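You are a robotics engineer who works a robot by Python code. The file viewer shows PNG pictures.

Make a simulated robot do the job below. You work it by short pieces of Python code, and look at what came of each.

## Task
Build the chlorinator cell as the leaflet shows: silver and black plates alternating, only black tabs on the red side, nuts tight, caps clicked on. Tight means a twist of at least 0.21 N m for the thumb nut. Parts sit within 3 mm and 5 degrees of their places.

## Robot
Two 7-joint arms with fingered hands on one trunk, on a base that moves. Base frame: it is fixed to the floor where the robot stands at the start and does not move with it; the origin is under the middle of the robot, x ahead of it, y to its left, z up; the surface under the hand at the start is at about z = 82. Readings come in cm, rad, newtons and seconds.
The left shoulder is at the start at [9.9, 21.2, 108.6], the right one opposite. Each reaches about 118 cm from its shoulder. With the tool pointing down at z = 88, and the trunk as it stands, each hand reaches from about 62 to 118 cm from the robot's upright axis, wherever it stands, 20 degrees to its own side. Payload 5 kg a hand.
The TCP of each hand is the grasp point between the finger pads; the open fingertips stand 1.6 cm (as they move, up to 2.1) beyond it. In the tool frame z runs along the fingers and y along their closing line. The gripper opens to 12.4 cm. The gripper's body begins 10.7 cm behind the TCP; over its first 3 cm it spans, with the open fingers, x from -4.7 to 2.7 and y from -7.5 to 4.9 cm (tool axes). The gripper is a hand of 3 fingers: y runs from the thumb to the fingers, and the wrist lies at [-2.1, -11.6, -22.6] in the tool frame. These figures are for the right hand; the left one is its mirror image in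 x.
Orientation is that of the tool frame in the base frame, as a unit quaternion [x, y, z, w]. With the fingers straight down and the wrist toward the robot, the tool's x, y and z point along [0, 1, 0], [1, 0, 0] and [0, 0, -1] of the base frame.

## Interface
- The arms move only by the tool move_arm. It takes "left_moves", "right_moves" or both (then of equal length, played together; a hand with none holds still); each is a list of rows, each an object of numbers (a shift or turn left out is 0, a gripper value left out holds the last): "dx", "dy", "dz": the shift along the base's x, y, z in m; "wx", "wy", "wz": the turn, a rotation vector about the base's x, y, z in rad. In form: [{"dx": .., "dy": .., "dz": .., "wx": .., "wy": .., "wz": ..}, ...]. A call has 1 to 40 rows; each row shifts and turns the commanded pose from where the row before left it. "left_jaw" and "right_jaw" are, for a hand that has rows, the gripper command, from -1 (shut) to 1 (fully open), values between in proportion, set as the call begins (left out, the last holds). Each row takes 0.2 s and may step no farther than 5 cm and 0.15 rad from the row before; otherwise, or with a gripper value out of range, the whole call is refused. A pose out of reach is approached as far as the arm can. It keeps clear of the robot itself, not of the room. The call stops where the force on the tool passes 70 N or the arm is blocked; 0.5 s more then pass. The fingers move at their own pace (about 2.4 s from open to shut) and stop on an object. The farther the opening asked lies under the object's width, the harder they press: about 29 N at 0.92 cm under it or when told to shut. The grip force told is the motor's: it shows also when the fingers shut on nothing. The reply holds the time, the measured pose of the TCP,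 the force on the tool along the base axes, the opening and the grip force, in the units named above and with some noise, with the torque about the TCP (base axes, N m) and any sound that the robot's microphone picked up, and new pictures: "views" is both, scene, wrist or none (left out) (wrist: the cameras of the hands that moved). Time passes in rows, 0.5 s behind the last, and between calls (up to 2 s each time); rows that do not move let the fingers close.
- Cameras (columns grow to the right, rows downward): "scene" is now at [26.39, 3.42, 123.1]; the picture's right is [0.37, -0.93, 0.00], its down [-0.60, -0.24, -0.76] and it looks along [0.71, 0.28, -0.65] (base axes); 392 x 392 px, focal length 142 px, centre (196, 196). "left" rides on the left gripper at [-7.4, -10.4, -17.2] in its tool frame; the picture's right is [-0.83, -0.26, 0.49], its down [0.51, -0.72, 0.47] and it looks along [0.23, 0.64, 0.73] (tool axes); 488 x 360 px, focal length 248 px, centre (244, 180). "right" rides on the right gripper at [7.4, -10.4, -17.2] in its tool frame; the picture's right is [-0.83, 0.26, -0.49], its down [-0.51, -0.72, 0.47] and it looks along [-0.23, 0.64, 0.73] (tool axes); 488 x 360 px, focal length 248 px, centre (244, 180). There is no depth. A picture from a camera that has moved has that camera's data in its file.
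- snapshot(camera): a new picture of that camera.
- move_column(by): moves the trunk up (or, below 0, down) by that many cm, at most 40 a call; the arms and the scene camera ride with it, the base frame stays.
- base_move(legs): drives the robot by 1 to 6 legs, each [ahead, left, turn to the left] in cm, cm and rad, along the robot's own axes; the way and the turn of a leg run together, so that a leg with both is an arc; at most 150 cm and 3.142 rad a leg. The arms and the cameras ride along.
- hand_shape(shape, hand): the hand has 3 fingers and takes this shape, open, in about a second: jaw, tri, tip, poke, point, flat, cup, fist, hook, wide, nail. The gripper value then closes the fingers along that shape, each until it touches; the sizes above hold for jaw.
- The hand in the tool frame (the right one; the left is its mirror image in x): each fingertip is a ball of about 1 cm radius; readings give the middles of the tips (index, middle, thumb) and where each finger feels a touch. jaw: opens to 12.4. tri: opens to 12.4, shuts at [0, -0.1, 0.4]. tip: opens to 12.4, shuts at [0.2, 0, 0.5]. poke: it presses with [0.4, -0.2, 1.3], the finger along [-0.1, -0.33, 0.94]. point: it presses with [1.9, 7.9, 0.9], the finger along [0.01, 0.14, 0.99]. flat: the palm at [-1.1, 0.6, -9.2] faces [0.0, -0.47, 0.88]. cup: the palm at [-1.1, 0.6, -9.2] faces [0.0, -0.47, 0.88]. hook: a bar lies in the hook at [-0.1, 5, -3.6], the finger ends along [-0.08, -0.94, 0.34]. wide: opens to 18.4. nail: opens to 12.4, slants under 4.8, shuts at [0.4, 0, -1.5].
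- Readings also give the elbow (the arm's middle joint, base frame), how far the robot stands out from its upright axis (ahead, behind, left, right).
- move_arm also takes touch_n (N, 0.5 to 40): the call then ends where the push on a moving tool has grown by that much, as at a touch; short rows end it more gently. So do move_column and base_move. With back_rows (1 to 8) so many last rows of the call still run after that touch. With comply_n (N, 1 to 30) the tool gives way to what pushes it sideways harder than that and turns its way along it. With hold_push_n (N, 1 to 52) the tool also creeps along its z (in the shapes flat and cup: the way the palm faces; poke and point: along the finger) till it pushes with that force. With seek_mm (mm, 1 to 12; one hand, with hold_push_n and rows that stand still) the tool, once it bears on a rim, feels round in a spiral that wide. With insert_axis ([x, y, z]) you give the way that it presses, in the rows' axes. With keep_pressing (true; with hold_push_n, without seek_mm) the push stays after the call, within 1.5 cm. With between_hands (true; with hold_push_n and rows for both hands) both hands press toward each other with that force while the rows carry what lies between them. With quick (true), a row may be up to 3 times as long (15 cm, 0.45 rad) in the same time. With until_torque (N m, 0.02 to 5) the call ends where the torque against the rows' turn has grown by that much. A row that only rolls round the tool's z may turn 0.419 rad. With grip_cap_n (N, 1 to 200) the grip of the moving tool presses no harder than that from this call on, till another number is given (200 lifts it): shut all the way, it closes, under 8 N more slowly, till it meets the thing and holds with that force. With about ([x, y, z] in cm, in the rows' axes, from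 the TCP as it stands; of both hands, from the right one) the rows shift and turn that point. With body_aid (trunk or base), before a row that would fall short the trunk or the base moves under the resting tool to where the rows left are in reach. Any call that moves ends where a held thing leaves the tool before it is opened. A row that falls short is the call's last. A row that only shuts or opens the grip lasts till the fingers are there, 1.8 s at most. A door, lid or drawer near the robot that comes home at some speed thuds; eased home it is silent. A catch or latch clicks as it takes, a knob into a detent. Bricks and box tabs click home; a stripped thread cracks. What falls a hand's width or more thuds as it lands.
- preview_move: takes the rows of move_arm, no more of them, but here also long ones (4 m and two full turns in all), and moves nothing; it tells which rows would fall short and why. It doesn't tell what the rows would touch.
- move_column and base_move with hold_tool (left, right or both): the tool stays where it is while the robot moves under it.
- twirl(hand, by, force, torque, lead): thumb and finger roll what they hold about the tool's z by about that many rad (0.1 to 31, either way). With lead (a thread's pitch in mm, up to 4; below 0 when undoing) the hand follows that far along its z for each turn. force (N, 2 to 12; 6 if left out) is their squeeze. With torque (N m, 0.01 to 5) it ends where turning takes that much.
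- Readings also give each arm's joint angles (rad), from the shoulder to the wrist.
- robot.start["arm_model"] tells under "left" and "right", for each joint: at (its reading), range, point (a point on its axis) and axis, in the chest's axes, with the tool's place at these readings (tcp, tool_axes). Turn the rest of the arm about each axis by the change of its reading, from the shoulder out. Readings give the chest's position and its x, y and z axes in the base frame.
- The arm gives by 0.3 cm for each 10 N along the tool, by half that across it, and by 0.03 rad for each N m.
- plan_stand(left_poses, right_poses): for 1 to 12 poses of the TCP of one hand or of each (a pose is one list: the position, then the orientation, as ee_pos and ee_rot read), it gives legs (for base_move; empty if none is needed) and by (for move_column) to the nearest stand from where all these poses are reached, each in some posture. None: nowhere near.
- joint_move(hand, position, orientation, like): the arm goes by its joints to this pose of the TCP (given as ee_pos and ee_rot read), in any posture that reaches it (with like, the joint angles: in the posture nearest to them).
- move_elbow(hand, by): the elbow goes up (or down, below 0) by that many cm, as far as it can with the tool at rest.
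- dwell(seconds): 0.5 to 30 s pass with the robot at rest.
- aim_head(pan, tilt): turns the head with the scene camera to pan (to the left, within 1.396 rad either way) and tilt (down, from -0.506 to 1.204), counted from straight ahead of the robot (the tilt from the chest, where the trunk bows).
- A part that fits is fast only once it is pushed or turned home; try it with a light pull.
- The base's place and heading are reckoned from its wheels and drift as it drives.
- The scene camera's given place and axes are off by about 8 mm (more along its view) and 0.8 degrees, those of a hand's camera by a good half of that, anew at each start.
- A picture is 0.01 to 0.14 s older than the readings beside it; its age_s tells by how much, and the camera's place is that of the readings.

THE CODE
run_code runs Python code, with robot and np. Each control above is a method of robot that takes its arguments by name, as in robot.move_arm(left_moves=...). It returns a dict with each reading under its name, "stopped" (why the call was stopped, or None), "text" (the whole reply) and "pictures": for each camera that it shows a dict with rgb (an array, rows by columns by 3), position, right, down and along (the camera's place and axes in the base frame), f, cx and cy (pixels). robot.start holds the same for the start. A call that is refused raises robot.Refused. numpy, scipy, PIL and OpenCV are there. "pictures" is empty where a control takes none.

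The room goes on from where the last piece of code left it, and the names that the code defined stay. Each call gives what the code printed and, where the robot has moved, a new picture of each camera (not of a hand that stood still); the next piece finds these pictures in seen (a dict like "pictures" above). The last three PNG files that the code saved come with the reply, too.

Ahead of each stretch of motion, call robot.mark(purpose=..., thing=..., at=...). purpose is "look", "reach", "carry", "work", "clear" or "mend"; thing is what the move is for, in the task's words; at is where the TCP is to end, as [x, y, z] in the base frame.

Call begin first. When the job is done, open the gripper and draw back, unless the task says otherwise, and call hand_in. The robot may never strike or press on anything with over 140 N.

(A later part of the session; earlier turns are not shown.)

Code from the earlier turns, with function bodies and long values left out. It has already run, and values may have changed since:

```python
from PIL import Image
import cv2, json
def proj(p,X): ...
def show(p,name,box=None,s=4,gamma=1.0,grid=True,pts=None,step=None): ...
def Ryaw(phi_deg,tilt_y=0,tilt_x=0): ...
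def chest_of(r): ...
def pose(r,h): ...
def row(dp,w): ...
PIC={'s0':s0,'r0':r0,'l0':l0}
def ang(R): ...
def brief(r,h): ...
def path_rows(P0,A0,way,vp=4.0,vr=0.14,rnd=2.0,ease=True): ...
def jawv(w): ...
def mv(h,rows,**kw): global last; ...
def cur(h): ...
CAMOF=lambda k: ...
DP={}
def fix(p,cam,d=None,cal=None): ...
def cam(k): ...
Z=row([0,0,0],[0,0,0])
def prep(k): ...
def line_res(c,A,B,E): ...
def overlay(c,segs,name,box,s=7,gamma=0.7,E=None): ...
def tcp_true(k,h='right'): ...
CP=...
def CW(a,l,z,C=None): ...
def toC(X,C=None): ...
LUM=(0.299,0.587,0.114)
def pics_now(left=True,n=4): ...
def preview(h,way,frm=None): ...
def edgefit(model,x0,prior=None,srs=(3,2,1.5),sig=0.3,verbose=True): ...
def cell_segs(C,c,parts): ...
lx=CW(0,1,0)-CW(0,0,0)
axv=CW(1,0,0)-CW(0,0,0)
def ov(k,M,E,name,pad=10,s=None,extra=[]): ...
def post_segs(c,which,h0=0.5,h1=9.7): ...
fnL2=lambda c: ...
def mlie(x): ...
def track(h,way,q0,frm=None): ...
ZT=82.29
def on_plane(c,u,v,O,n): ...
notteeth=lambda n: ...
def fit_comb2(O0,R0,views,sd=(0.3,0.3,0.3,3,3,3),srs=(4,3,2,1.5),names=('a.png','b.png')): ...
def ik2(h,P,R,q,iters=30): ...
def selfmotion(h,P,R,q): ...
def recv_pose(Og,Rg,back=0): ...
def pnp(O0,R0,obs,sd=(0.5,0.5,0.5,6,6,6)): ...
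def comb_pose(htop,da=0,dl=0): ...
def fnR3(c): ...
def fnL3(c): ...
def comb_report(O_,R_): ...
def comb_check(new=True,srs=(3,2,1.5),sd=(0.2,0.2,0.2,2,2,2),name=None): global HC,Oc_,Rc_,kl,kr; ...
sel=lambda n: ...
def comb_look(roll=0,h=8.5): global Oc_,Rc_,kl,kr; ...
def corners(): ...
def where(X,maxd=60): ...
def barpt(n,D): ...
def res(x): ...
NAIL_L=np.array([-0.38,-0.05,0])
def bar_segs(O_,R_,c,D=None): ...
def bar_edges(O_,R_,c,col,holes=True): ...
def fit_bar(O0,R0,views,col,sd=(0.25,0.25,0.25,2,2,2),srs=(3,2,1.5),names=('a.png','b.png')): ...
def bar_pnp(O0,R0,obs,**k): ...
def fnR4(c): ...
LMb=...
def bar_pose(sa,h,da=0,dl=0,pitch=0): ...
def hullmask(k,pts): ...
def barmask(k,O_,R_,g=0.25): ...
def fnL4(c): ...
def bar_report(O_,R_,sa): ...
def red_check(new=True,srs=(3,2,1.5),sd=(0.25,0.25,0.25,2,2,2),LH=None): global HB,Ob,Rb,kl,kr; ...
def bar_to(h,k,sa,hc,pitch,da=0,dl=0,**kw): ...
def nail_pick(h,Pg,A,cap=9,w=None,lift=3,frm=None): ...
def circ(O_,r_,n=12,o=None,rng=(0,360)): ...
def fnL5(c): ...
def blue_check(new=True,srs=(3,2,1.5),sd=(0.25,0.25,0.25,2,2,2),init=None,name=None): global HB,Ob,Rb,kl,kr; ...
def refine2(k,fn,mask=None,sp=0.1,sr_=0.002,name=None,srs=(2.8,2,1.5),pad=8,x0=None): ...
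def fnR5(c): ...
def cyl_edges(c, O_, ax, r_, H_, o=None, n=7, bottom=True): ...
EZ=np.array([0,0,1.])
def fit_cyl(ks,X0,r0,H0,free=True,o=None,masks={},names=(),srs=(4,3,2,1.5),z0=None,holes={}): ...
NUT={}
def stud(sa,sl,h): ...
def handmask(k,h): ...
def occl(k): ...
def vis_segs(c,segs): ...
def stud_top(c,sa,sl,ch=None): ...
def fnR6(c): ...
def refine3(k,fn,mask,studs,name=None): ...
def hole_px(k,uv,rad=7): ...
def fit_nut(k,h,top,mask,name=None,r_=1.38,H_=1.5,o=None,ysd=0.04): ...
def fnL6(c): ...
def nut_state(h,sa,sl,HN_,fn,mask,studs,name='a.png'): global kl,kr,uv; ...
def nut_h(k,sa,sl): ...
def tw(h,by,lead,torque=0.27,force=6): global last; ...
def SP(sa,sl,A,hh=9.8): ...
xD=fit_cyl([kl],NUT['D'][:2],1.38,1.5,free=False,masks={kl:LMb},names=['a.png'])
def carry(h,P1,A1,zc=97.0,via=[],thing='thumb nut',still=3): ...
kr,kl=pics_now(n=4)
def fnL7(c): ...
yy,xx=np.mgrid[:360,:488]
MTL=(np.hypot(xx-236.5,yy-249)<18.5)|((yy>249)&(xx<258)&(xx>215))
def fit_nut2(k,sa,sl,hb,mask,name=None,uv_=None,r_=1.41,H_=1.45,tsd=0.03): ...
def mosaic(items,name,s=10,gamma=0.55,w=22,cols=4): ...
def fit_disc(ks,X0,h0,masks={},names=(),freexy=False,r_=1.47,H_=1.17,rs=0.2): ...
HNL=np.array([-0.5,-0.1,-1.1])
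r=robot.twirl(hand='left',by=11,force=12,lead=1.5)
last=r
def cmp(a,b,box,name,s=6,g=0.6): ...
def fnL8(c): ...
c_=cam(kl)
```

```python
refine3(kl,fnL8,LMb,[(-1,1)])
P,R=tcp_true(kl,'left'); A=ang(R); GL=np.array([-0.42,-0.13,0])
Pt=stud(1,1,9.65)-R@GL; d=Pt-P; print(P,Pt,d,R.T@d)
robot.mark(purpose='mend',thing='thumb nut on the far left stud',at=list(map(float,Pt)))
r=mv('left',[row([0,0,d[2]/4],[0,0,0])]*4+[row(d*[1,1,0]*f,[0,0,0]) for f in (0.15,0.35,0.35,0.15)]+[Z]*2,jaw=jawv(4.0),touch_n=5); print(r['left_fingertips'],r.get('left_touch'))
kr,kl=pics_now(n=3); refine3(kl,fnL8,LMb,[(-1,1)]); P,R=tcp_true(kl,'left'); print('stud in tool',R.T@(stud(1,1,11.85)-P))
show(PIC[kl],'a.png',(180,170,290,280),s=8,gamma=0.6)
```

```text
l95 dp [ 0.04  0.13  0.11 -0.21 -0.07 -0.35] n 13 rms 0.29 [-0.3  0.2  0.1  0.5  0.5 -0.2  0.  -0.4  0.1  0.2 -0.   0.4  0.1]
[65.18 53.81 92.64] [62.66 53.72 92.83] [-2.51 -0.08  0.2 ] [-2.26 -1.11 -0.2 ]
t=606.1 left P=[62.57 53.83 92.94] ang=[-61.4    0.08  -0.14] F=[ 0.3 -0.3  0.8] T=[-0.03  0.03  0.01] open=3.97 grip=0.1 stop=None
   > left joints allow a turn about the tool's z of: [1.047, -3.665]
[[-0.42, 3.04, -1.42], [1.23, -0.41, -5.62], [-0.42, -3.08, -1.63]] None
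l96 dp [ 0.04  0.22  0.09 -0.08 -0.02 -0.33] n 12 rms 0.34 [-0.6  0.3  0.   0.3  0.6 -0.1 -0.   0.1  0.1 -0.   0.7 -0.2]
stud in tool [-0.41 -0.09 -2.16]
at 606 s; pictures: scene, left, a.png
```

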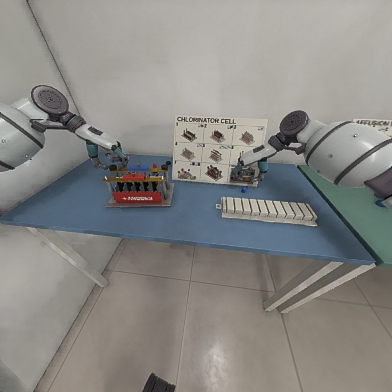

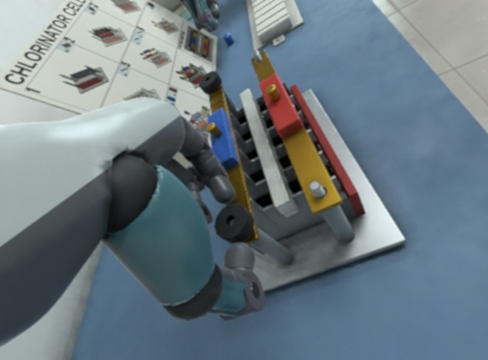

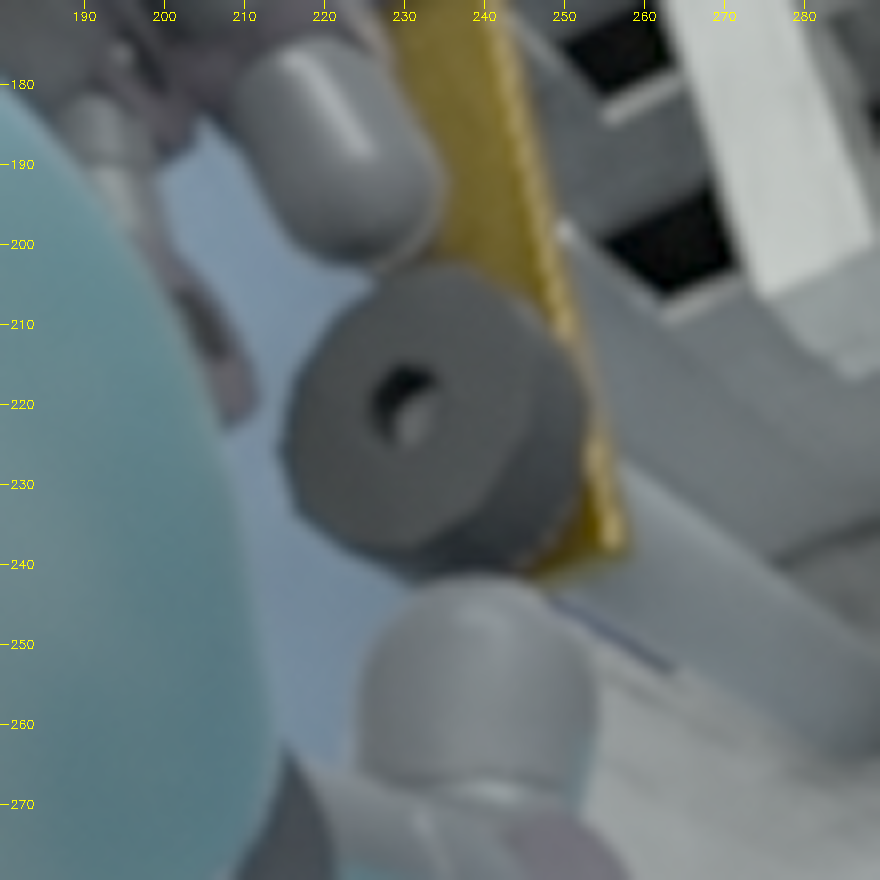

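```python
def tz(h,n=3):
    global last
    v=[]
    for i in range(n):
        r=robot.dwell(seconds=0.5); last=r; v.append(r[h+'_torque'][2])
    print('   Tz',v,'mean %.3f'%np.mean(v),'F',r[h+'_mean force'],'touch',r.get(h+'_touch')); return np.mean(v)
def snug(h,base,target=0.27,n=30,step=0.03):
    P,R=pose(last,h); ft=np.array(last[h+'_fingertips']); mid=(ft[0]+ft[2])/2; ab=R@mid*[1,1,0]
    r=mv(h,[row([0,0,0],[0,0,-step])]*n,until_torque=float(max(0.04,target-base)),about=[float(ab[0]),float(ab[1]),0.0]); print(r[h+'_fingertips'],r.get(h+'_touch')); return r
robot.mark(purpose='work',thing='thumb nut on the far left stud',at=list(map(float,cur('left')[0])))
r=mv('left',[Z]*3,jaw=-1,grip_cap_n=25); print(r['left_fingertips'],r.get('left_touch'))
b=(2*tz('left',2)+r['left_torque'][2])/3
r=snug('left',b); t_=tz('left',4)
kr,kl=pics_now(n=3); show(PIC[kl],'a.png',(180,170,290,280),s=8,gamma=0.6)
```

```text
t=608.2 left P=[62.62 53.81 92.94] ang=[-61.4    0.03  -0.36] F=[ 2.  -0.5  0.3] T=[-0.07 -0.05  0.11] open=2.17 grip=24.5 stop=None
   > left joints allow a turn about the tool's z of: [1.047, -3.665]
[[-0.42, 2.0, -1.41], [1.18, -0.53, -6.96], [-0.28, -2.32, -1.68]] [[-0.31, 1.3, -1.07], None, [-0.33, -1.55, -1.5]]
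   Tz [0.06, 0.03] mean 0.045 F [1.76, -1.14, 0.11] touch [[-0.28, 1.28, -1.07], None, [-0.29, -1.51, -1.52]]
t=611.3 left P=[62.72 53.82 92.95] ang=[-67.85  -0.29  -0.29] F=[0.5 0.8 0.7] T=[0.   0.02 0.19] open=2.17 grip=25.1 stop=stopped in row 5 (left hand): the torque grew by the amount asked; the commanded pose is now the measured one
   > left joints allow a turn about the tool's z of: [0.873, -4.189]
   > stopped in row 5 (left hand): the torque grew by the amount asked; the commanded pose is now the measured one
[[-0.42, 2.0, -1.41], [1.12, -0.42, -7.09], [-0.46, -2.31, -1.66]] [[-0.52, 1.39, -1.37], None, [-0.25, -1.46, -1.36]]
   Tz [0.19, 0.18, 0.22, 0.22] mean 0.202 F [1.21, 0.19, -0.09] touch [[-0.55, 1.38, -1.4], None, [-0.32, -1.51, -1.39]]
at 613 s; pictures: scene, left, a.png
```

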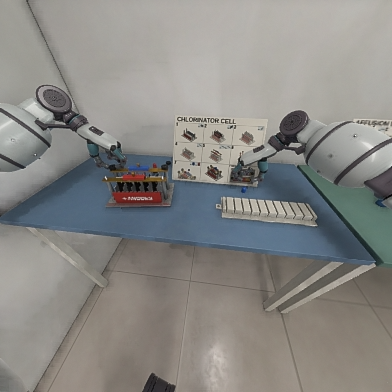

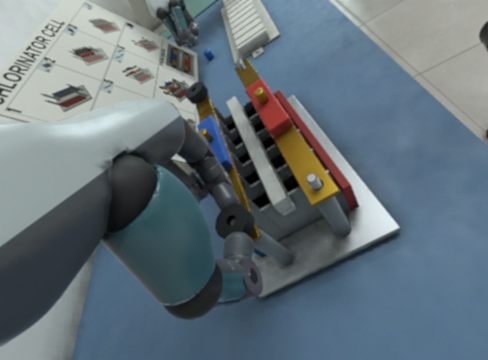

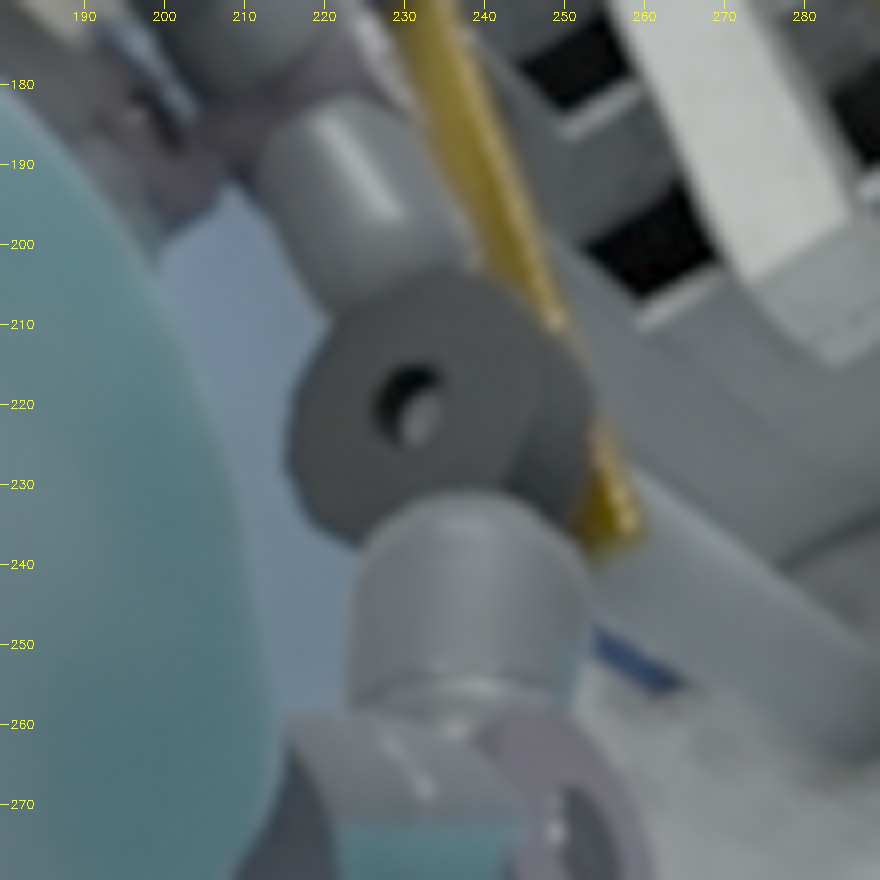

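```python
r=snug('left',0.2,target=0.3,n=20,step=0.025); t_=tz('left',4)
kr,kl=pics_now(n=3); show(PIC[kl],'a.png',(180,170,290,280),s=8,gamma=0.6)
```

```text
t=614.6 left P=[62.8  53.72 92.84] ang=[-71.    -0.26  -0.19] F=[ 1.1 -0.9 -0.3] T=[-0.03 -0.04  0.25] open=2.17 grip=25.2 stop=stopped in row 4 (left hand): the torque grew by the amount asked; the commanded pose is now the measured one
   > left joints allow a turn about the tool's z of: [0.873, -4.189]
   > stopped in row 4 (left hand): the torque grew by the amount asked; the commanded pose is now the measured one
[[-0.42, 2.0, -1.41], [1.12, -0.42, -7.09], [-0.65, -2.36, -1.66]] [[-0.61, 1.41, -1.41], None, [-0.37, -1.59, -1.63]]
   Tz [0.27, 0.29, 0.3, 0.26] mean 0.280 F [0.07, -0.84, 0.05] touch [[-0.56, 1.38, -1.46], None, [-0.44, -1.59, -1.58]]
at 617 s; pictures: scene, left, a.png
```

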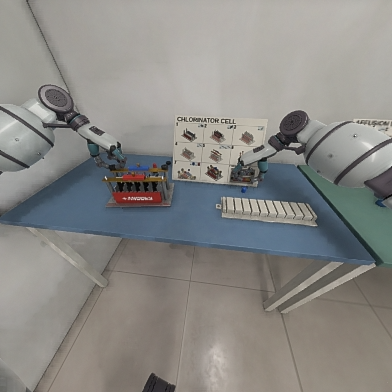

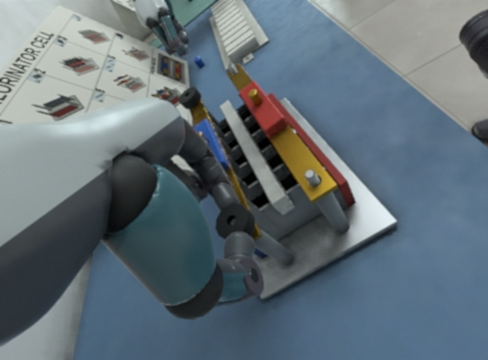

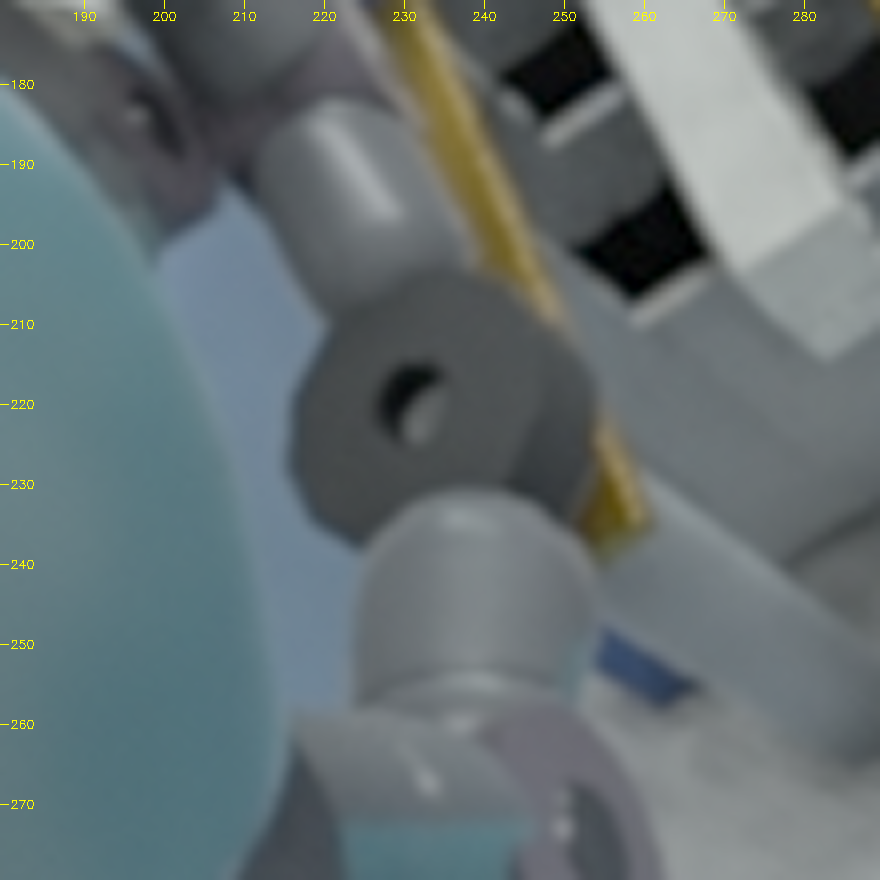

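```python
NUT['B']=np.array([81.3,48.55]); ch=chest_of(last)
P,R=cur('left'); A=ang(R); AB=(-25,0,0); PhB=np.r_[NUT['B'][:2],ZT+3.6]-Ryaw(*AB)@NAIL_L
wl=[(P+[0,0,4.5],A),(np.array([75,52,97.5]),(-42,0,0)),(PhB+[0,0,7],AB),(PhB,AB)]
print(last['left_joint angles'],last['left_elbow'])
q=track('left',wl,np.array(last['left_joint angles'])); q2=track('left',[(PhB-[0,0,4.4],AB)],q,frm=(PhB,Ryaw(*AB)))
r=preview('left',wl+[(PhB-[0,0,4.4],AB)]); print([k for k in r]); print(r['text'][:900])
```

```text
[1.157, 1.283, -0.143, 1.641, 1.911, -1.646, -0.976] [20.09, 66.75, 98.65]
   left q [ 1.69  1.18 -0.89  1.54  1.48 -1.13 -0.17] err 0.00 margin 0.88 worst 0.40 elbow [ 29.  64. 101.] wrist [ 72.  56. 108.] camclear 10.8
   left q [ 1.62  1.17 -0.89  1.53  1.46 -1.06 -0.19] err 0.00 margin 0.94 worst 0.89 elbow [29. 64. 99.] wrist [ 72.  56. 104.] camclear 10.9
4 every row is in reach
['stopped', 'text', 'every row is in reach', 'left fingertips at the last pose, as now bent (base frame)', 'pictures']
every row is in reach
left fingertips at the last pose, as now bent (base frame): [[83.0, 47.5, 83.1], [81.6, 50.1, 88.8], [79.1, 49.4, 83.4]]
at 617 s; pictures: scene
```

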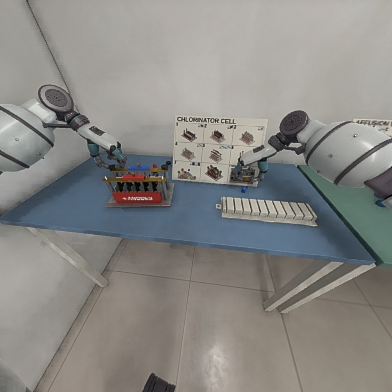

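```python
robot.mark(purpose='reach',thing='next thumb nut',at=list(map(float,PhB)))
rows=[Z]*2+path_rows(P,A,wl,vp=3.5,vr=0.13,rnd=2.5)+[Z]*2
r=mv('left',rows,jaw=jawv(3.9)); print(r['left_elbow'],r['left_joint angles'])
kr,kl=pics_now(n=4); print(kl)
x=fit_disc([kl],NUT['B'],ZT+1.75,masks={kl:LMb},freexy=True,names=['a.png'],r_=1.44,H_=1.14,rs=0.003)
def fit_tab(k,X0,mask,name='a.png',top=1.75):
    c=prep(k); m_=lambda x:[(c,A,B,dict(oo,mask=mask)) for A,B,oo in cyl_edges(c,np.r_[x[:2],ZT+top-x[3]],EZ,x[2],x[3],None,n=10)]
    x,E=edgefit(m_,[*X0[:2],1.44,1.14],lambda x:(x[2:]-[1.44,1.14])/0.05,srs=(5,3,2,1.5),verbose=False); print(k,x); ov(k,m_(x),E,name,pad=8,s=14); return x
xB=fit_tab(kl,NUT['B'],LMb); show(PIC[kl],'b.png',s=2)
print(fit_tab('l88',xD,LMb,'c.png'))
```

```text
t=620.6 left P=[81.48 48.66 86.05] ang=[-25.42  -0.03  -0.26] F=[-0.7 -0.4  0. ] T=[-0.02  0.    0.  ] open=4.07 grip=0.1 stop=None
   > left joints allow a turn about the tool's z of: [2.618, -3.316]
[31.02, 61.22, 92.44] [1.417, 1.014, -0.419, 1.541, 1.286, -1.342, -0.22]
l99
['l99'] xy [81.35 48.43] top z 84.15 h 0.97 above table 1.86 r,H [1.44 1.14] rms 0.14 n 86
l99 [81.42 48.45  1.45  1.15]
l88 [85.05 70.62  1.44  1.15]
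[85.05 70.62  1.44  1.15]
at 621 s; pictures: scene, left, a.png, b.png, c.png
```

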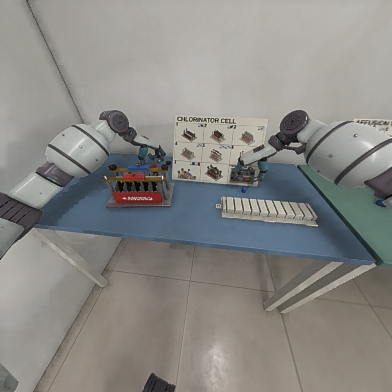

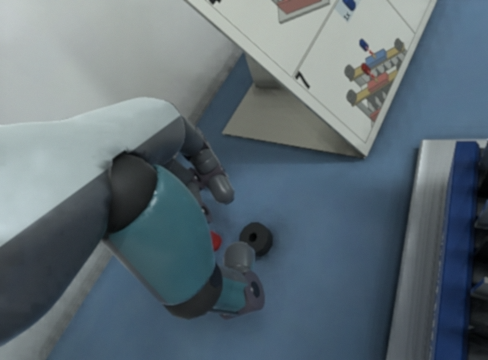

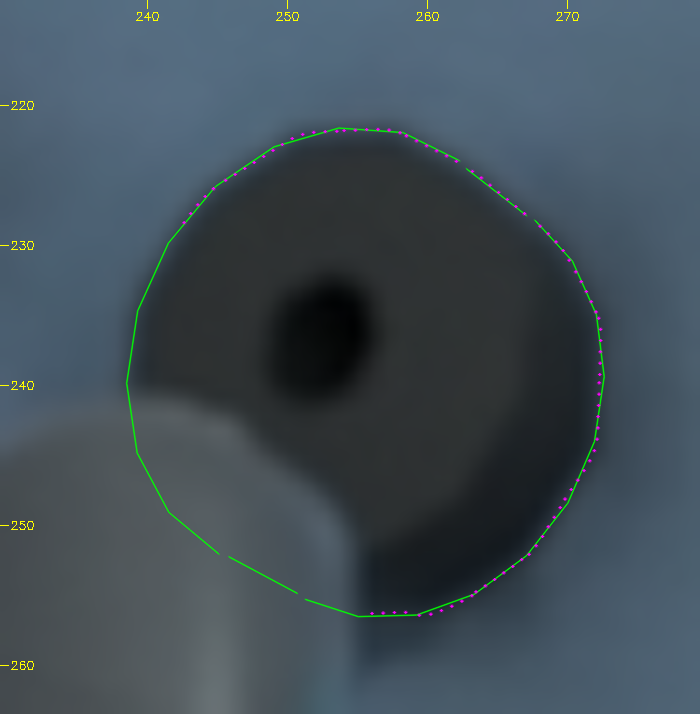

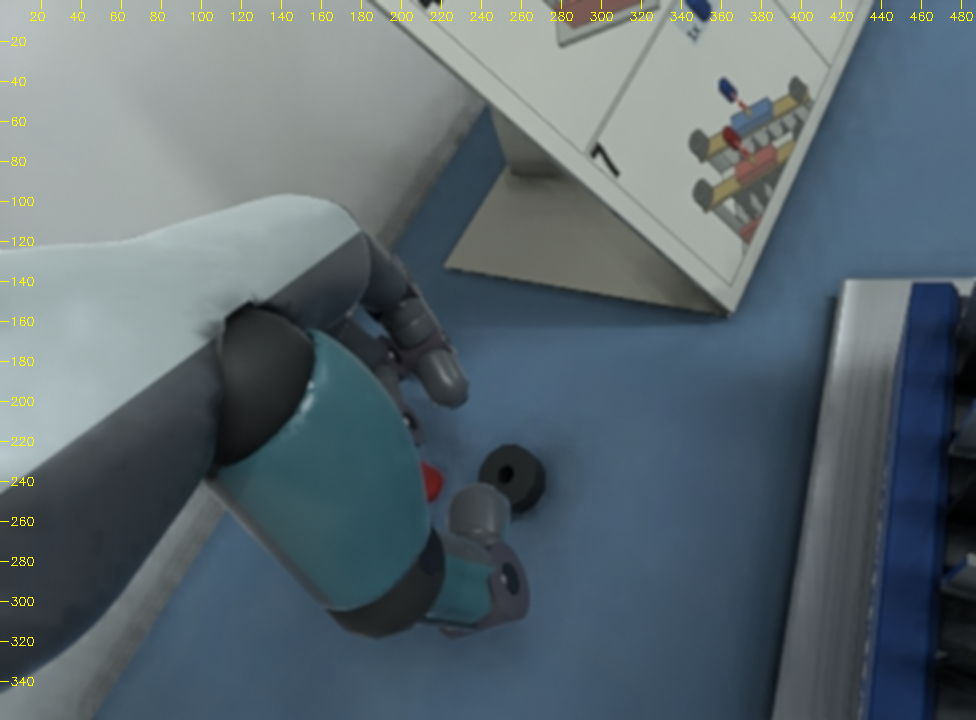

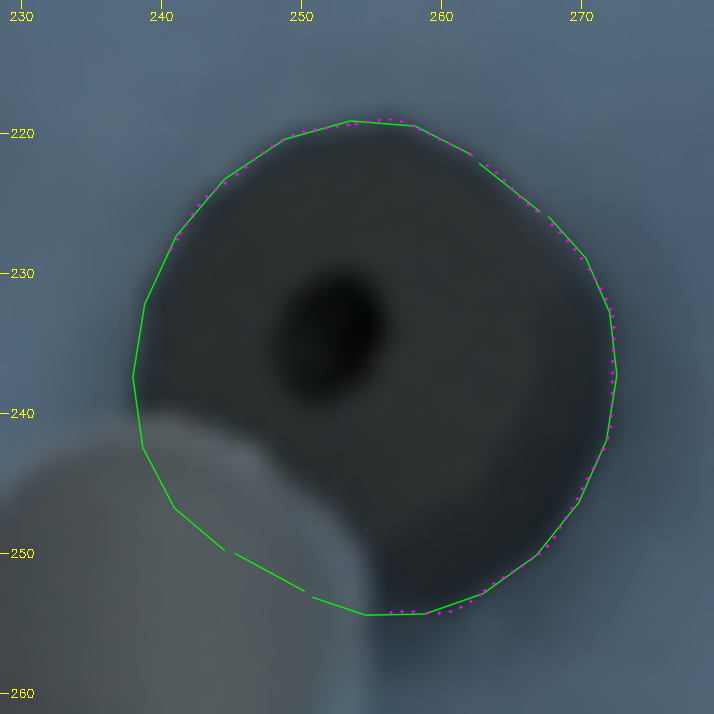

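```python
r=robot.move_elbow(hand='left',by=18); last=r; brief(r,'left'); print(r['left_elbow'],r['left_joint angles'])
kr,kl=pics_now(n=4); xB=fit_tab(kl,xB,LMb); print(cur('left')[0])
```

```text
t=623.5 left P=[81.5  48.65 86.04] ang=[-25.42  -0.03  -0.26] F=[-0.3 -0.5 -0.1] T=[ 0.    0.01 -0.02] open=4.07 grip=0.1 stop=None
[28.57, 65.41, 109.75] [2.276, 1.241, -1.677, 1.541, 1.709, -0.897, -0.183]
l100 [81.44 48.45  1.44  1.19]
[81.52 48.58 86.08]
at 623 s; pictures: scene, a.png
```

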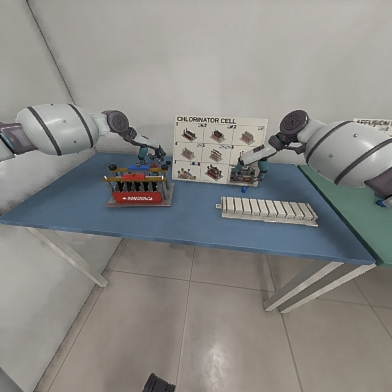

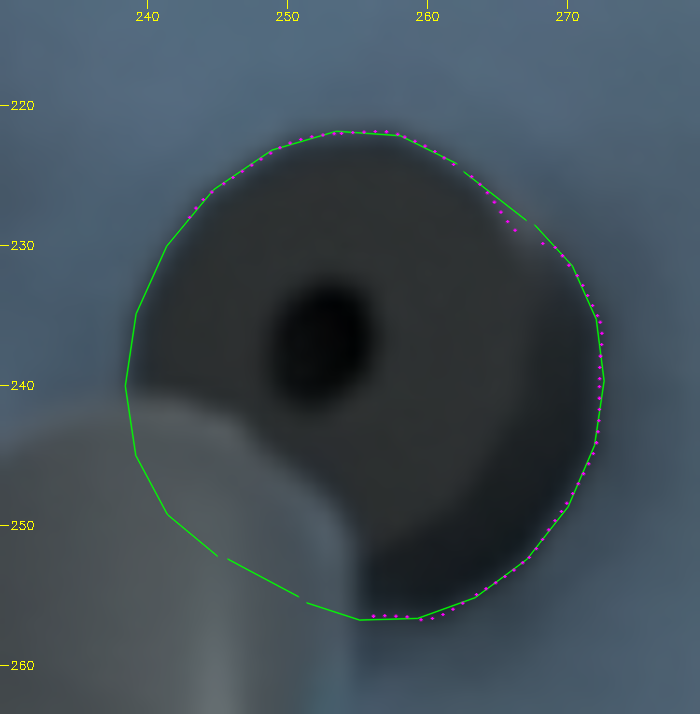

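```python
Pg=np.r_[xB[:2],ZT]-Ryaw(*AB)@np.array([-0.4,-0.1,0])
robot.mark(purpose='reach',thing='thumb nut',at=list(map(float,Pg-[0,0,0.7])))
r=nail_pick('left',Pg,AB,cap=8,lift=0); print(r['left_elbow'])
kr,kl=pics_now(n=3); show(PIC[kl],'a.png',(190,170,290,270),s=8,gamma=0.6)
```

```text
t=624.4 left P=[81.63 48.93 82.42] ang=[-24.91   0.22   0.13] F=[ 0.7  0.8 -0.4] T=[-0.03  0.02  0.02] open=4.07 grip=0.1 stop=None
   > left joints allow a turn about the tool's z of: [2.618, -3.142]
trim [ 0.06  0.08 -0.  ]
t=626.1 left P=[81.61 49.05 81.6 ] ang=[-24.91   0.22   0.13] F=[ 1.  -0.7  2.3] T=[-0.02 -0.02  0.03] open=3.89 grip=0.0 stop=stopped in row 6 (left hand): the force on the tool changed by as much as was asked; the commanded pose now lies on the row's line, as far along as the tool got
   > left joints allow a turn about the tool's z of: [2.618, -3.142]
   > stopped in row 6 (left hand): the force on the tool changed by as much as was asked; the commanded pose now lies on the row's line, as far along as the tool got
[[-0.99, 2.53, -0.34], None, None]
t=628.4 left P=[81.59 49.09 81.47] ang=[-24.91   0.16   0.03] F=[0.8 0.3 3.6] T=[-0.03 -0.03  0.02] open=2.31 grip=8.0 stop=None
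   > left joints allow a turn about the tool's z of: [2.618, -3.142]
[[-0.52, 2.0, -1.54], [1.19, -0.28, -7.0], [-0.34, -2.46, -1.78]] [[-0.59, 1.44, -1.18], None, [-0.4, -1.43, -1.65]]
[29.24, 65.28, 109.04]
at 628 s; pictures: scene, left, a.png
```

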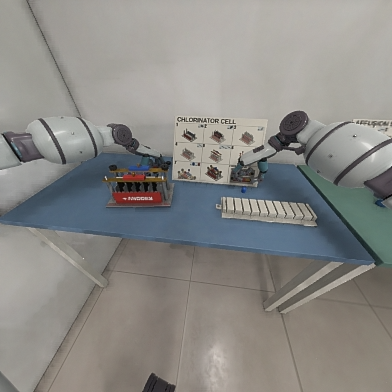

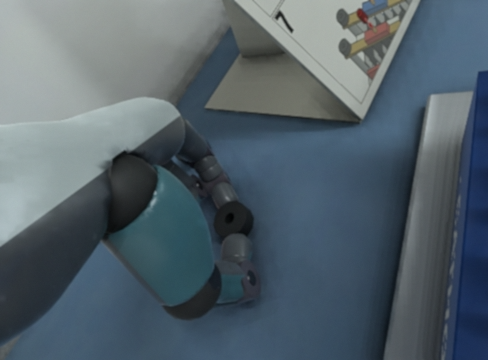

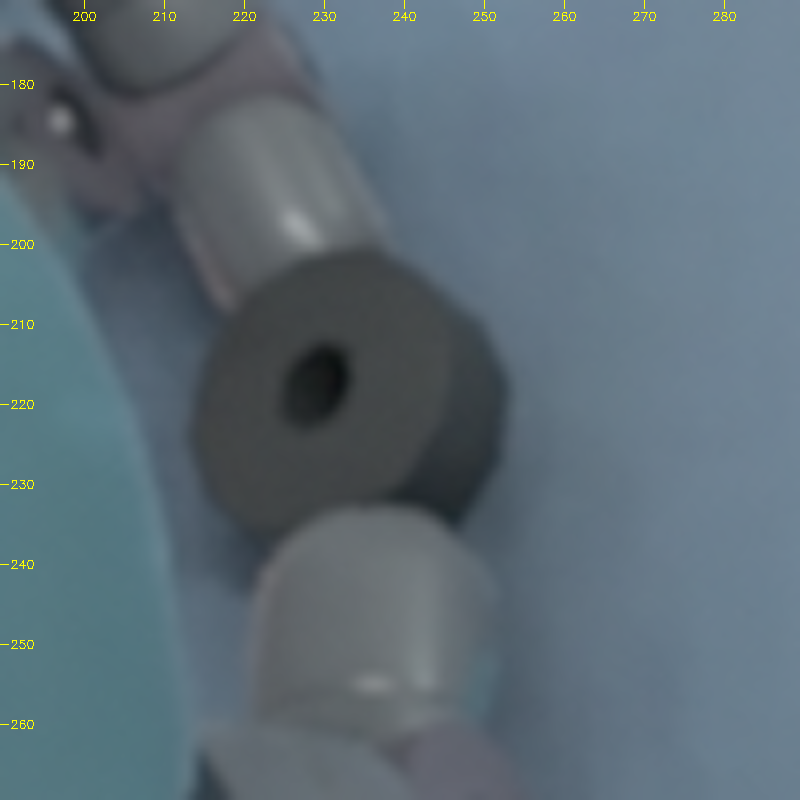

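```python
def inhand(k,h,ztop,mask,name=None,x0=(-0.5,-0.15)):
    P,R=tcp_true(k,h); c=prep(k); up=-R[:,2]
    m_=lambda x:[(c,A,B,dict(oo,mask=mask)) for A,B,oo in cyl_edges(c,P+R@[x[0],x[1],ztop+x[3]],up,x[2],x[3],None,n=10)]
    x,E=edgefit(m_,[*x0,1.44,1.14],lambda x:(x[2:]-[1.44,1.14])/0.1,srs=(4,3,2,1.5),verbose=False); T_=P+R@[x[0],x[1],ztop]
    print(k,'in hand',x,'top',toC(T_))
    if name: ov(k,m_(x),E,name,pad=10,s=14)
    return np.r_[x[:2],ztop],T_
P,R=tcp_true('l93','left'); tD=R.T@(stud(1,1,12.41)-P); print('D top in hand when on the stud',tD)
inhand('l93','left',tD[2],MTL); inhand('l89','left',tD[2],MTL); tB,_=inhand(kl,'left',tD[2],MTL)
A1=(-5,0,0); P1=stud(-1,1,13.7)-Ryaw(*A1)@tB; P,R=cur('left')
r=carry('left',P1,A1,zc=97.3,via=[(P+[-0.5,0.3,11],AB),(np.array([72,51,98.]),(-17,0,0))]); print(r['left_fingertips'],r.get('left_touch'),r['left_elbow'])
kr,kl=pics_now(n=4); print(kl)
c_=cam(kl); overlay(c_,[(A,B) for A,B,o in fnL7(c_)]+[(A,B,(0,255,255)) for sa in (-1,1) for sl in (-1,1) for z_ in (10.15,11.3) for A,B,o in circ(stud(sa,sl,z_),0.4,10)],'a.png',(150,0,488,360),3,0.7)
```

```text
D top in hand when on the stud [-0.52 -0.21 -2.68]
l93 in hand [-0.57 -0.19  1.45  1.08] top [ 3.4  10.54 12.41]
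l89 in hand [-0.51 -0.19  1.46  1.14] top [31.24 17.21  0.78]
l101 in hand [-0.62 -0.26  1.46  1.12] top [18.67 -1.36  0.85]
20
t=635.1 left P=[56.45 51.6  94.05] ang=[-5.35 -0.32 -0.02] F=[-0.1  0.2 -0.6] T=[ 0.05 -0.04  0.02] open=2.31 grip=7.8 stop=None
   > left joints allow a turn about the tool's z of: [2.793, -1.396]
[[-0.52, 2.0, -1.54], [1.23, -0.36, -7.07], [-0.56, -2.41, -1.73]] [[-0.45, 1.31, -1.46], None, [-0.47, -1.48, -1.57]] [4.21, 68.77, 107.39]
l102
at 635 s; pictures: scene, left, a.png
```

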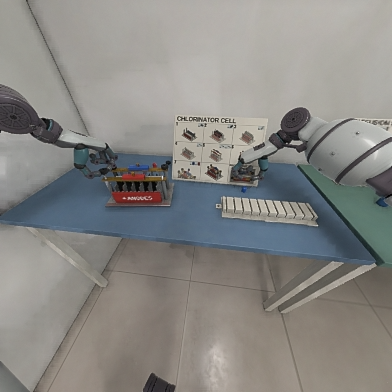

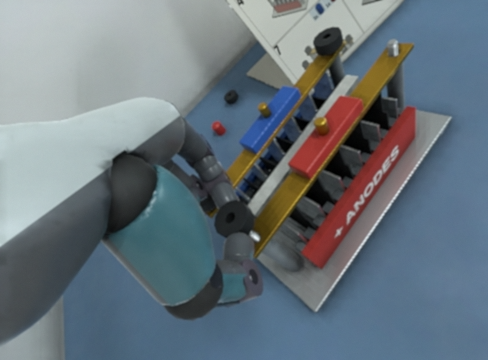

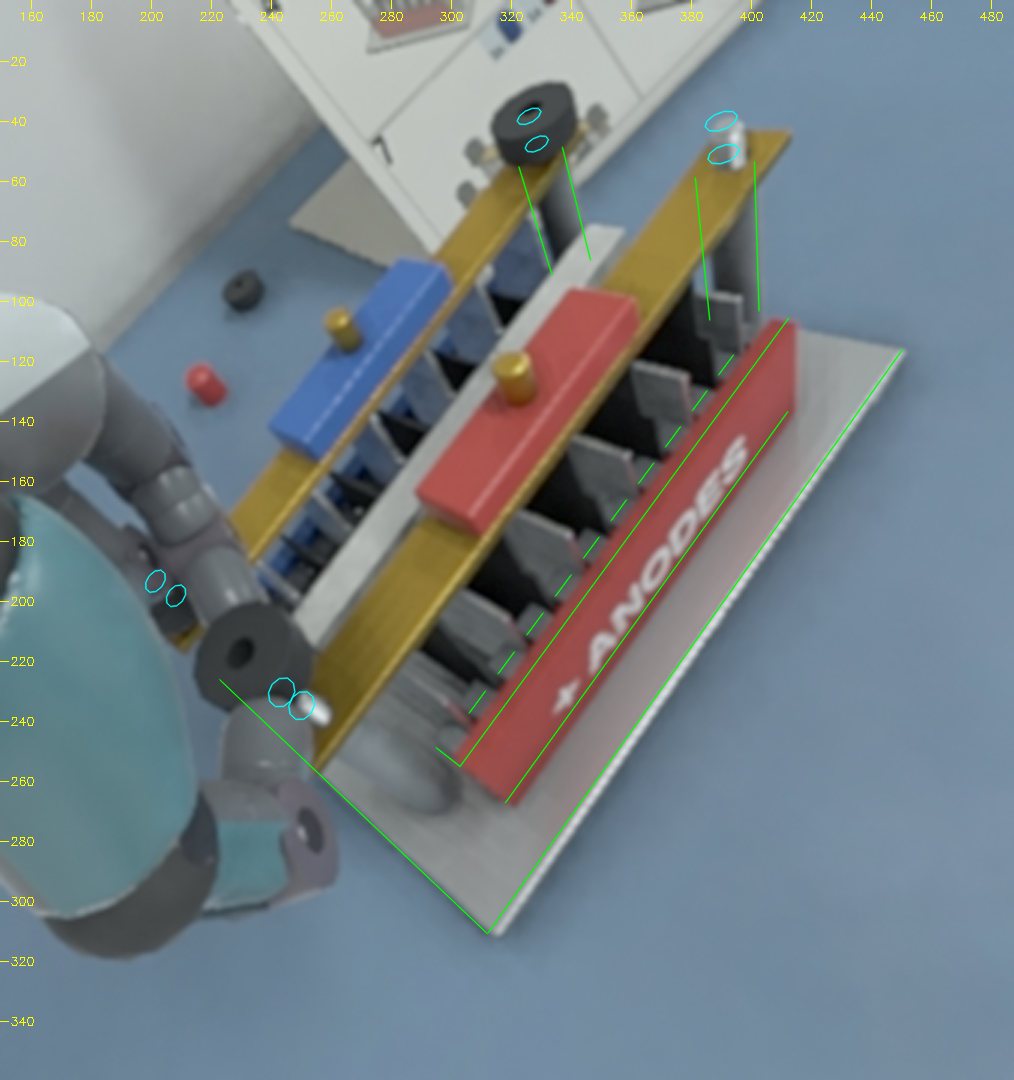

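```python
cmp(PIC['r97'],PIC[kr],(180,0,360,95),'b.png',s=4)
def refine4(k,fn,mask,studs,nuts=(),name=None,x0=None,srs=(6,4,2.5,1.5),sp=0.3,sr_=0.004):
    mk=mask|occl(k); prep(k)
    def m_(x):
        c=fix(PIC[k],CAMOF(k),x)
        return [(c,A,B,dict(o,mask=mk,**({'srmax':9} if 'srmax' in o else {}))) for A,B,o in fn(c)]+[(c,A,B,dict(o,mask=mask)) for s in studs for A,B,o in stud_top(c,*s)]+[(c,A,B,dict(o,mask=mask)) for s in nuts for A,B,o in cyl_edges(c,stud(*s,10.71),EZ,1.44,1.14,None,n=6)]
    x,E=edgefit(m_,np.zeros(6) if x0 is None else x0,lambda x:np.r_[x[:3]/sp,x[3:]/sr_],srs=srs,verbose=False); DP[k]=x; M=m_(x)
    rs=np.array([np.median(line_res(*s[:3],e)) for s,e in zip(M,E) if len(e)]); print(k,'dp',x*[1,1,1,57,57,57],'n',len(rs),'rms',round(float(np.sqrt((rs**2).mean())),2),np.round(rs,1))
    if name: ov(k,M,E,name,pad=25,extra=[(A,B,(0,255,255)) for sa in (-1,1) for sl in (-1,1) for z_ in (10.15,11.3) for A,B,o in circ(stud(sa,sl,z_),0.4,10)])
def fnL9(c): return cell_segs(CP,c,['rti','bN','bLL','rLt','rtoC','rRv','bRall'])+post_segs(c,[(1,-1,6,9.6),(-1,-1,5,9.6),(-1,1,0.8,5)])
refine4(kl,fnL9,LMb,[(-1,-1)],[(1,-1)],'a.png',x0=np.r_[0.35*axv,0,0,0],srs=(3.5,2.5,1.5))
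tB,T_=inhand(kl,'left',tD[2],MTL|(np.hypot(xx-255,yy-236)<7),'c.png'); print(toC(T_)-[-3.4,10.6,0])
```

```text
l102 dp [ 0.04  0.28  0.11  0.05 -0.59 -0.51] n 35 rms 0.36 [-0.2 -0.  -0.1 -0.   1.1 -0.1  0.2  0.3 -0.1  0.2 -0.6  0.7  0.5 -0.5 -0.2 -0.5  0.2  0.2 -0.1  0.7 -0.1 -0.3 -0.2 -0.  -0.1 -0.1 -0.1 -0.1  0.1
 -0.4 -0.1  0.5  0.3 -0.4 -0.5]
l102 in hand [-0.72 -0.27  1.44  1.06] top [-3.06 10.46 13.75]
[ 0.34 -0.14 13.75]
at 635 s; pictures: b.png, a.png, c.png
```

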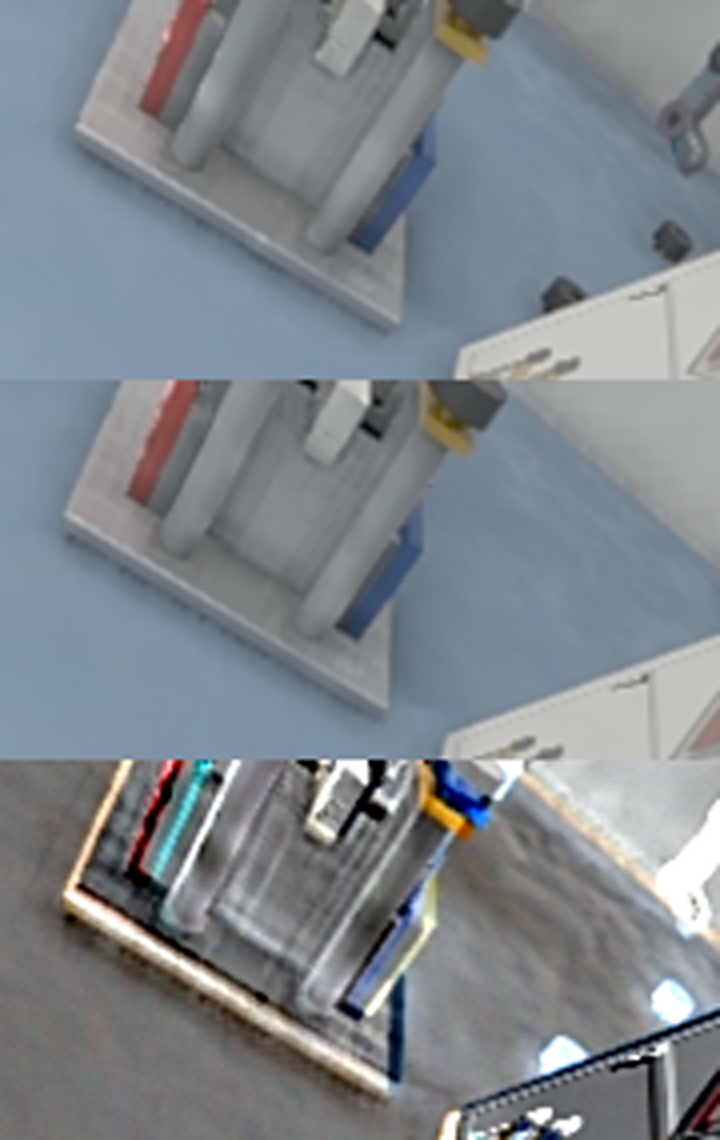

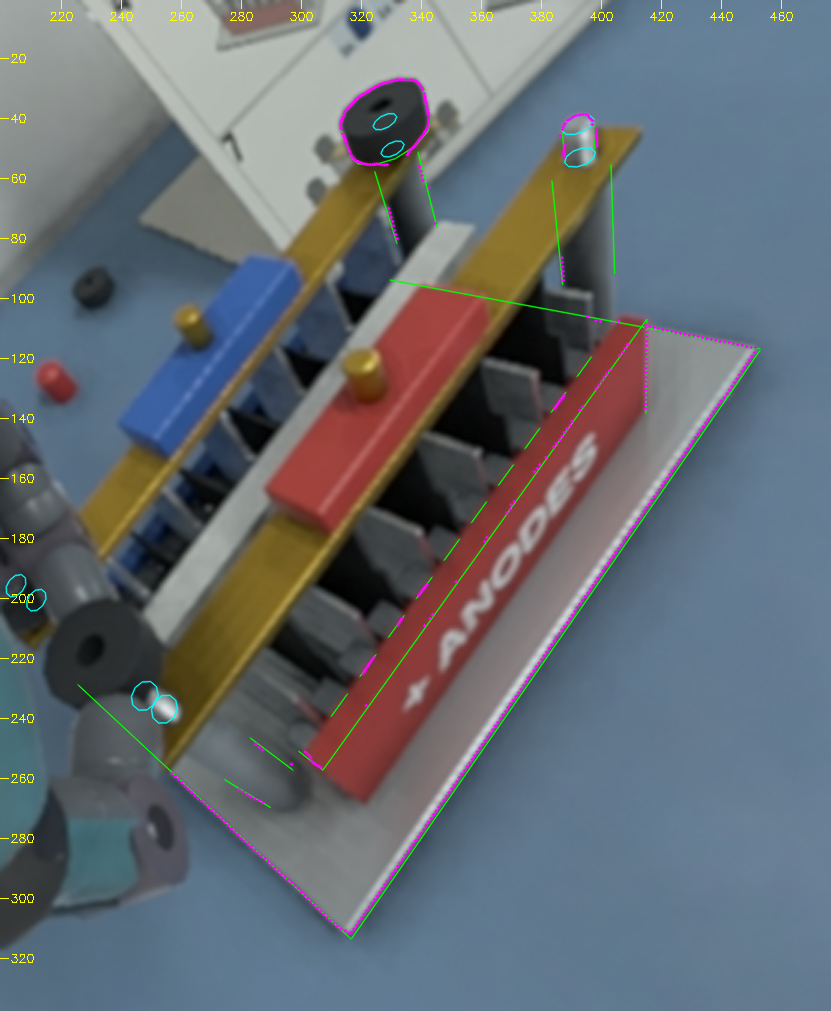

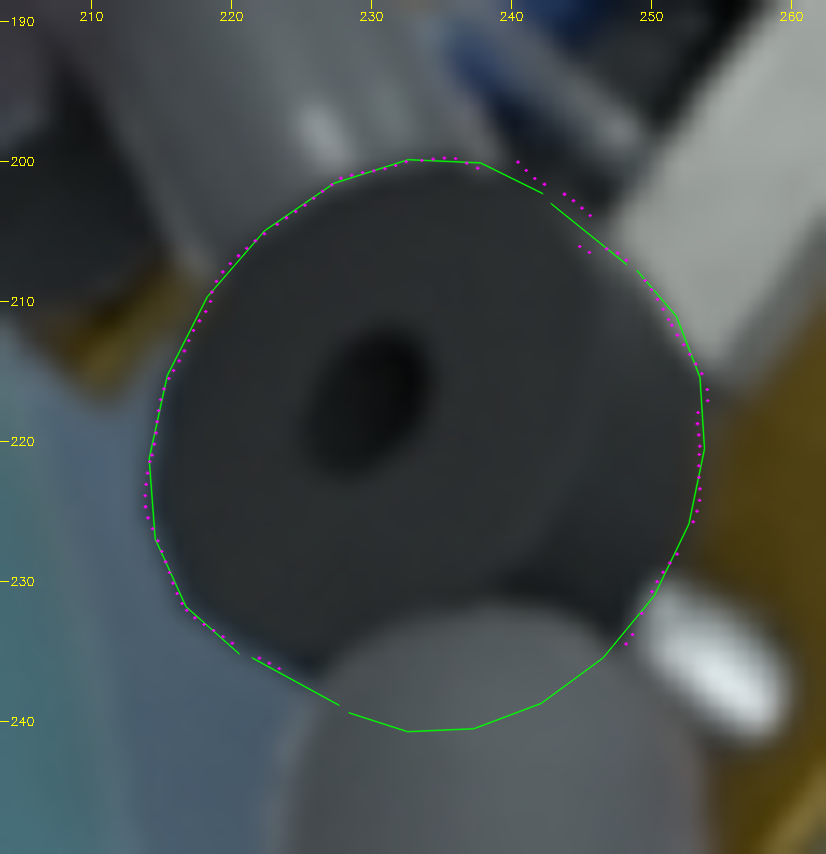

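```python
def nut_vs(sa,sl,fn,studs,nuts,mask2=None):
    global kr,kl
    k0=kl; kr,kl=pics_now(n=4); refine4(kl,fn,LMb,studs,nuts,None,x0=DP.get(k0),srs=(4,2.5,1.5))
    c=cam(kl); q=proj(c,stud(sa,sl,10.4)); m=MTL|(np.hypot(xx-q[0],yy-q[1])<6.5)
    t_,T_=inhand(kl,'left',tD[2],m,'c.png'); print('   nut top vs stud',toC(T_)-[sa*3.4,sl*10.6,0]); return T_
d=stud(-1,1,13.35)-T_
r=mv('left',[row(d*[1,1,0.5],[0,0,0]),row(d*[0,0,0.5],[0,0,0])]+[Z]*3,grip_cap_n=10)
T_=nut_vs(-1,1,fnL9,[(-1,-1)],[(1,-1)])
```

```text
t=636.1 left P=[56.09 51.65 93.76] ang=[-5.35 -0.32 -0.02] F=[0.9 0.1 0.2] T=[ 0.01 -0.01  0.01] open=2.26 grip=9.8 stop=None
   > left joints allow a turn about the tool's z of: [2.793, -1.396]
l103 dp [ 0.    0.22 -0.03  0.15 -0.25 -0.53] n 41 rms 0.39 [ 0.1  0.1 -0.  -0.3 -0.2 -0.3 -0.3 -0.1 -0.1  1.  -0.2 -0.2  0.5 -0.1  0.2 -0.7  0.6 -1.1  0.4  0.   0.  -0.3  0.4  0.3 -0.1  0.8 -0.2 -0.2 -0.
 -0.1 -0.1 -0.1 -0.2 -0.1  0.2 -0.2 -0.1  0.6  0.8 -0.4 -0.2]
l103 in hand [-0.7  -0.31  1.43  1.08] top [-3.52 10.66 13.27]
   nut top vs stud [-0.12  0.06 13.27]
at 636 s; pictures: scene, left, c.png
```

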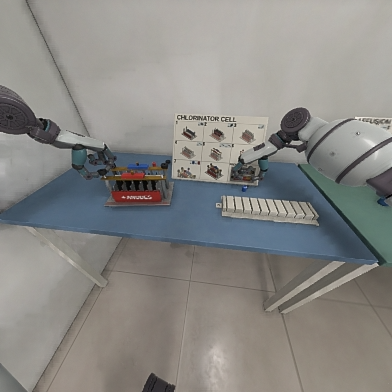

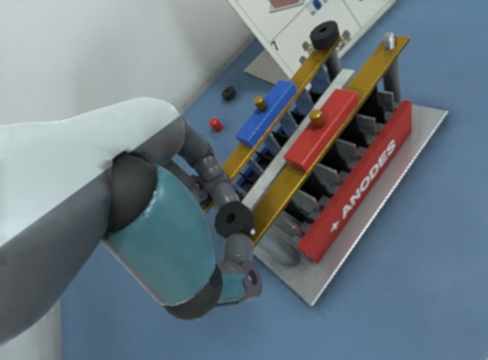

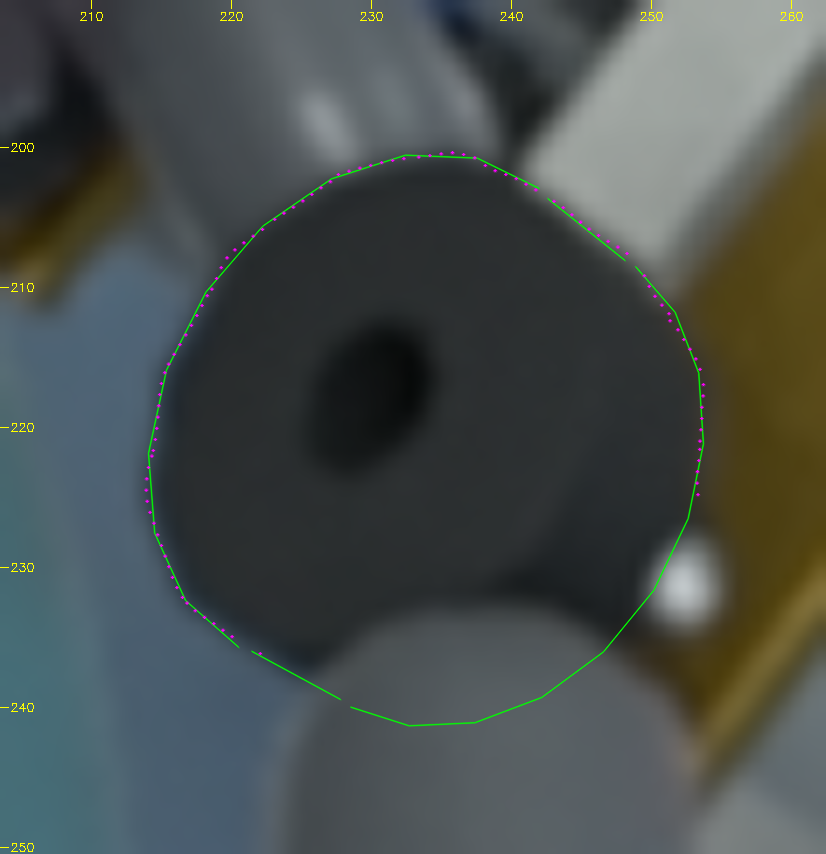

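```python
d=0.07*axv-0.04*lx
r=mv('left',[row(d+[0,0,-0.03],[0,0,0])]+[row([0,0,-0.15],[0,0,0])]*8,touch_n=3); print(r['left_fingertips'],r.get('left_touch'))
T_=nut_vs(-1,1,fnL9,[(-1,-1)],[(1,-1)])
```

```text
t=638.3 left P=[56.11 51.71 93.09] ang=[-5.35 -0.32 -0.02] F=[-0.3 -0.8  0.4] T=[ 0.    0.01 -0.02] open=2.27 grip=10.2 stop=stopped in row 8 (left hand): the force on the tool changed by as much as was asked; the commanded pose now lies on the row's line, as far along as the tool got
   > left joints allow a turn about the tool's z of: [2.793, -1.396]
   > stopped in row 8 (left hand): the force on the tool changed by as much as was asked; the commanded pose now lies on the row's line, as far along as the tool got
[[-0.52, 2.0, -1.54], [1.23, -0.36, -7.07], [-0.43, -2.37, -1.62]] [[-0.52, 1.28, -1.48], None, [-0.45, -1.53, -1.64]]
l104 dp [ 0.08  0.26 -0.09  0.1  -0.27 -0.52] n 38 rms 0.37 [-0.1 -0.2 -0.2 -0.1 -0.1  0.  -0.2  1.1 -0.1  0.4  0.5 -0.2  0.2 -0.6  0.6  0.4 -0.3 -0.2 -0.4  0.3  0.3 -0.2  0.6 -0.3 -0.2 -0.1 -0.  -0.  -0.1
  0.  -0.1  0.1 -0.3 -0.1  0.8  0.7 -0.3 -0.4]
l104 in hand [-0.71 -0.29  1.43  1.11] top [-3.49 10.6  12.5 ]
   nut top vs stud [-0.09  0.   12.5 ]
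at 638 s; pictures: scene, left, c.png
```

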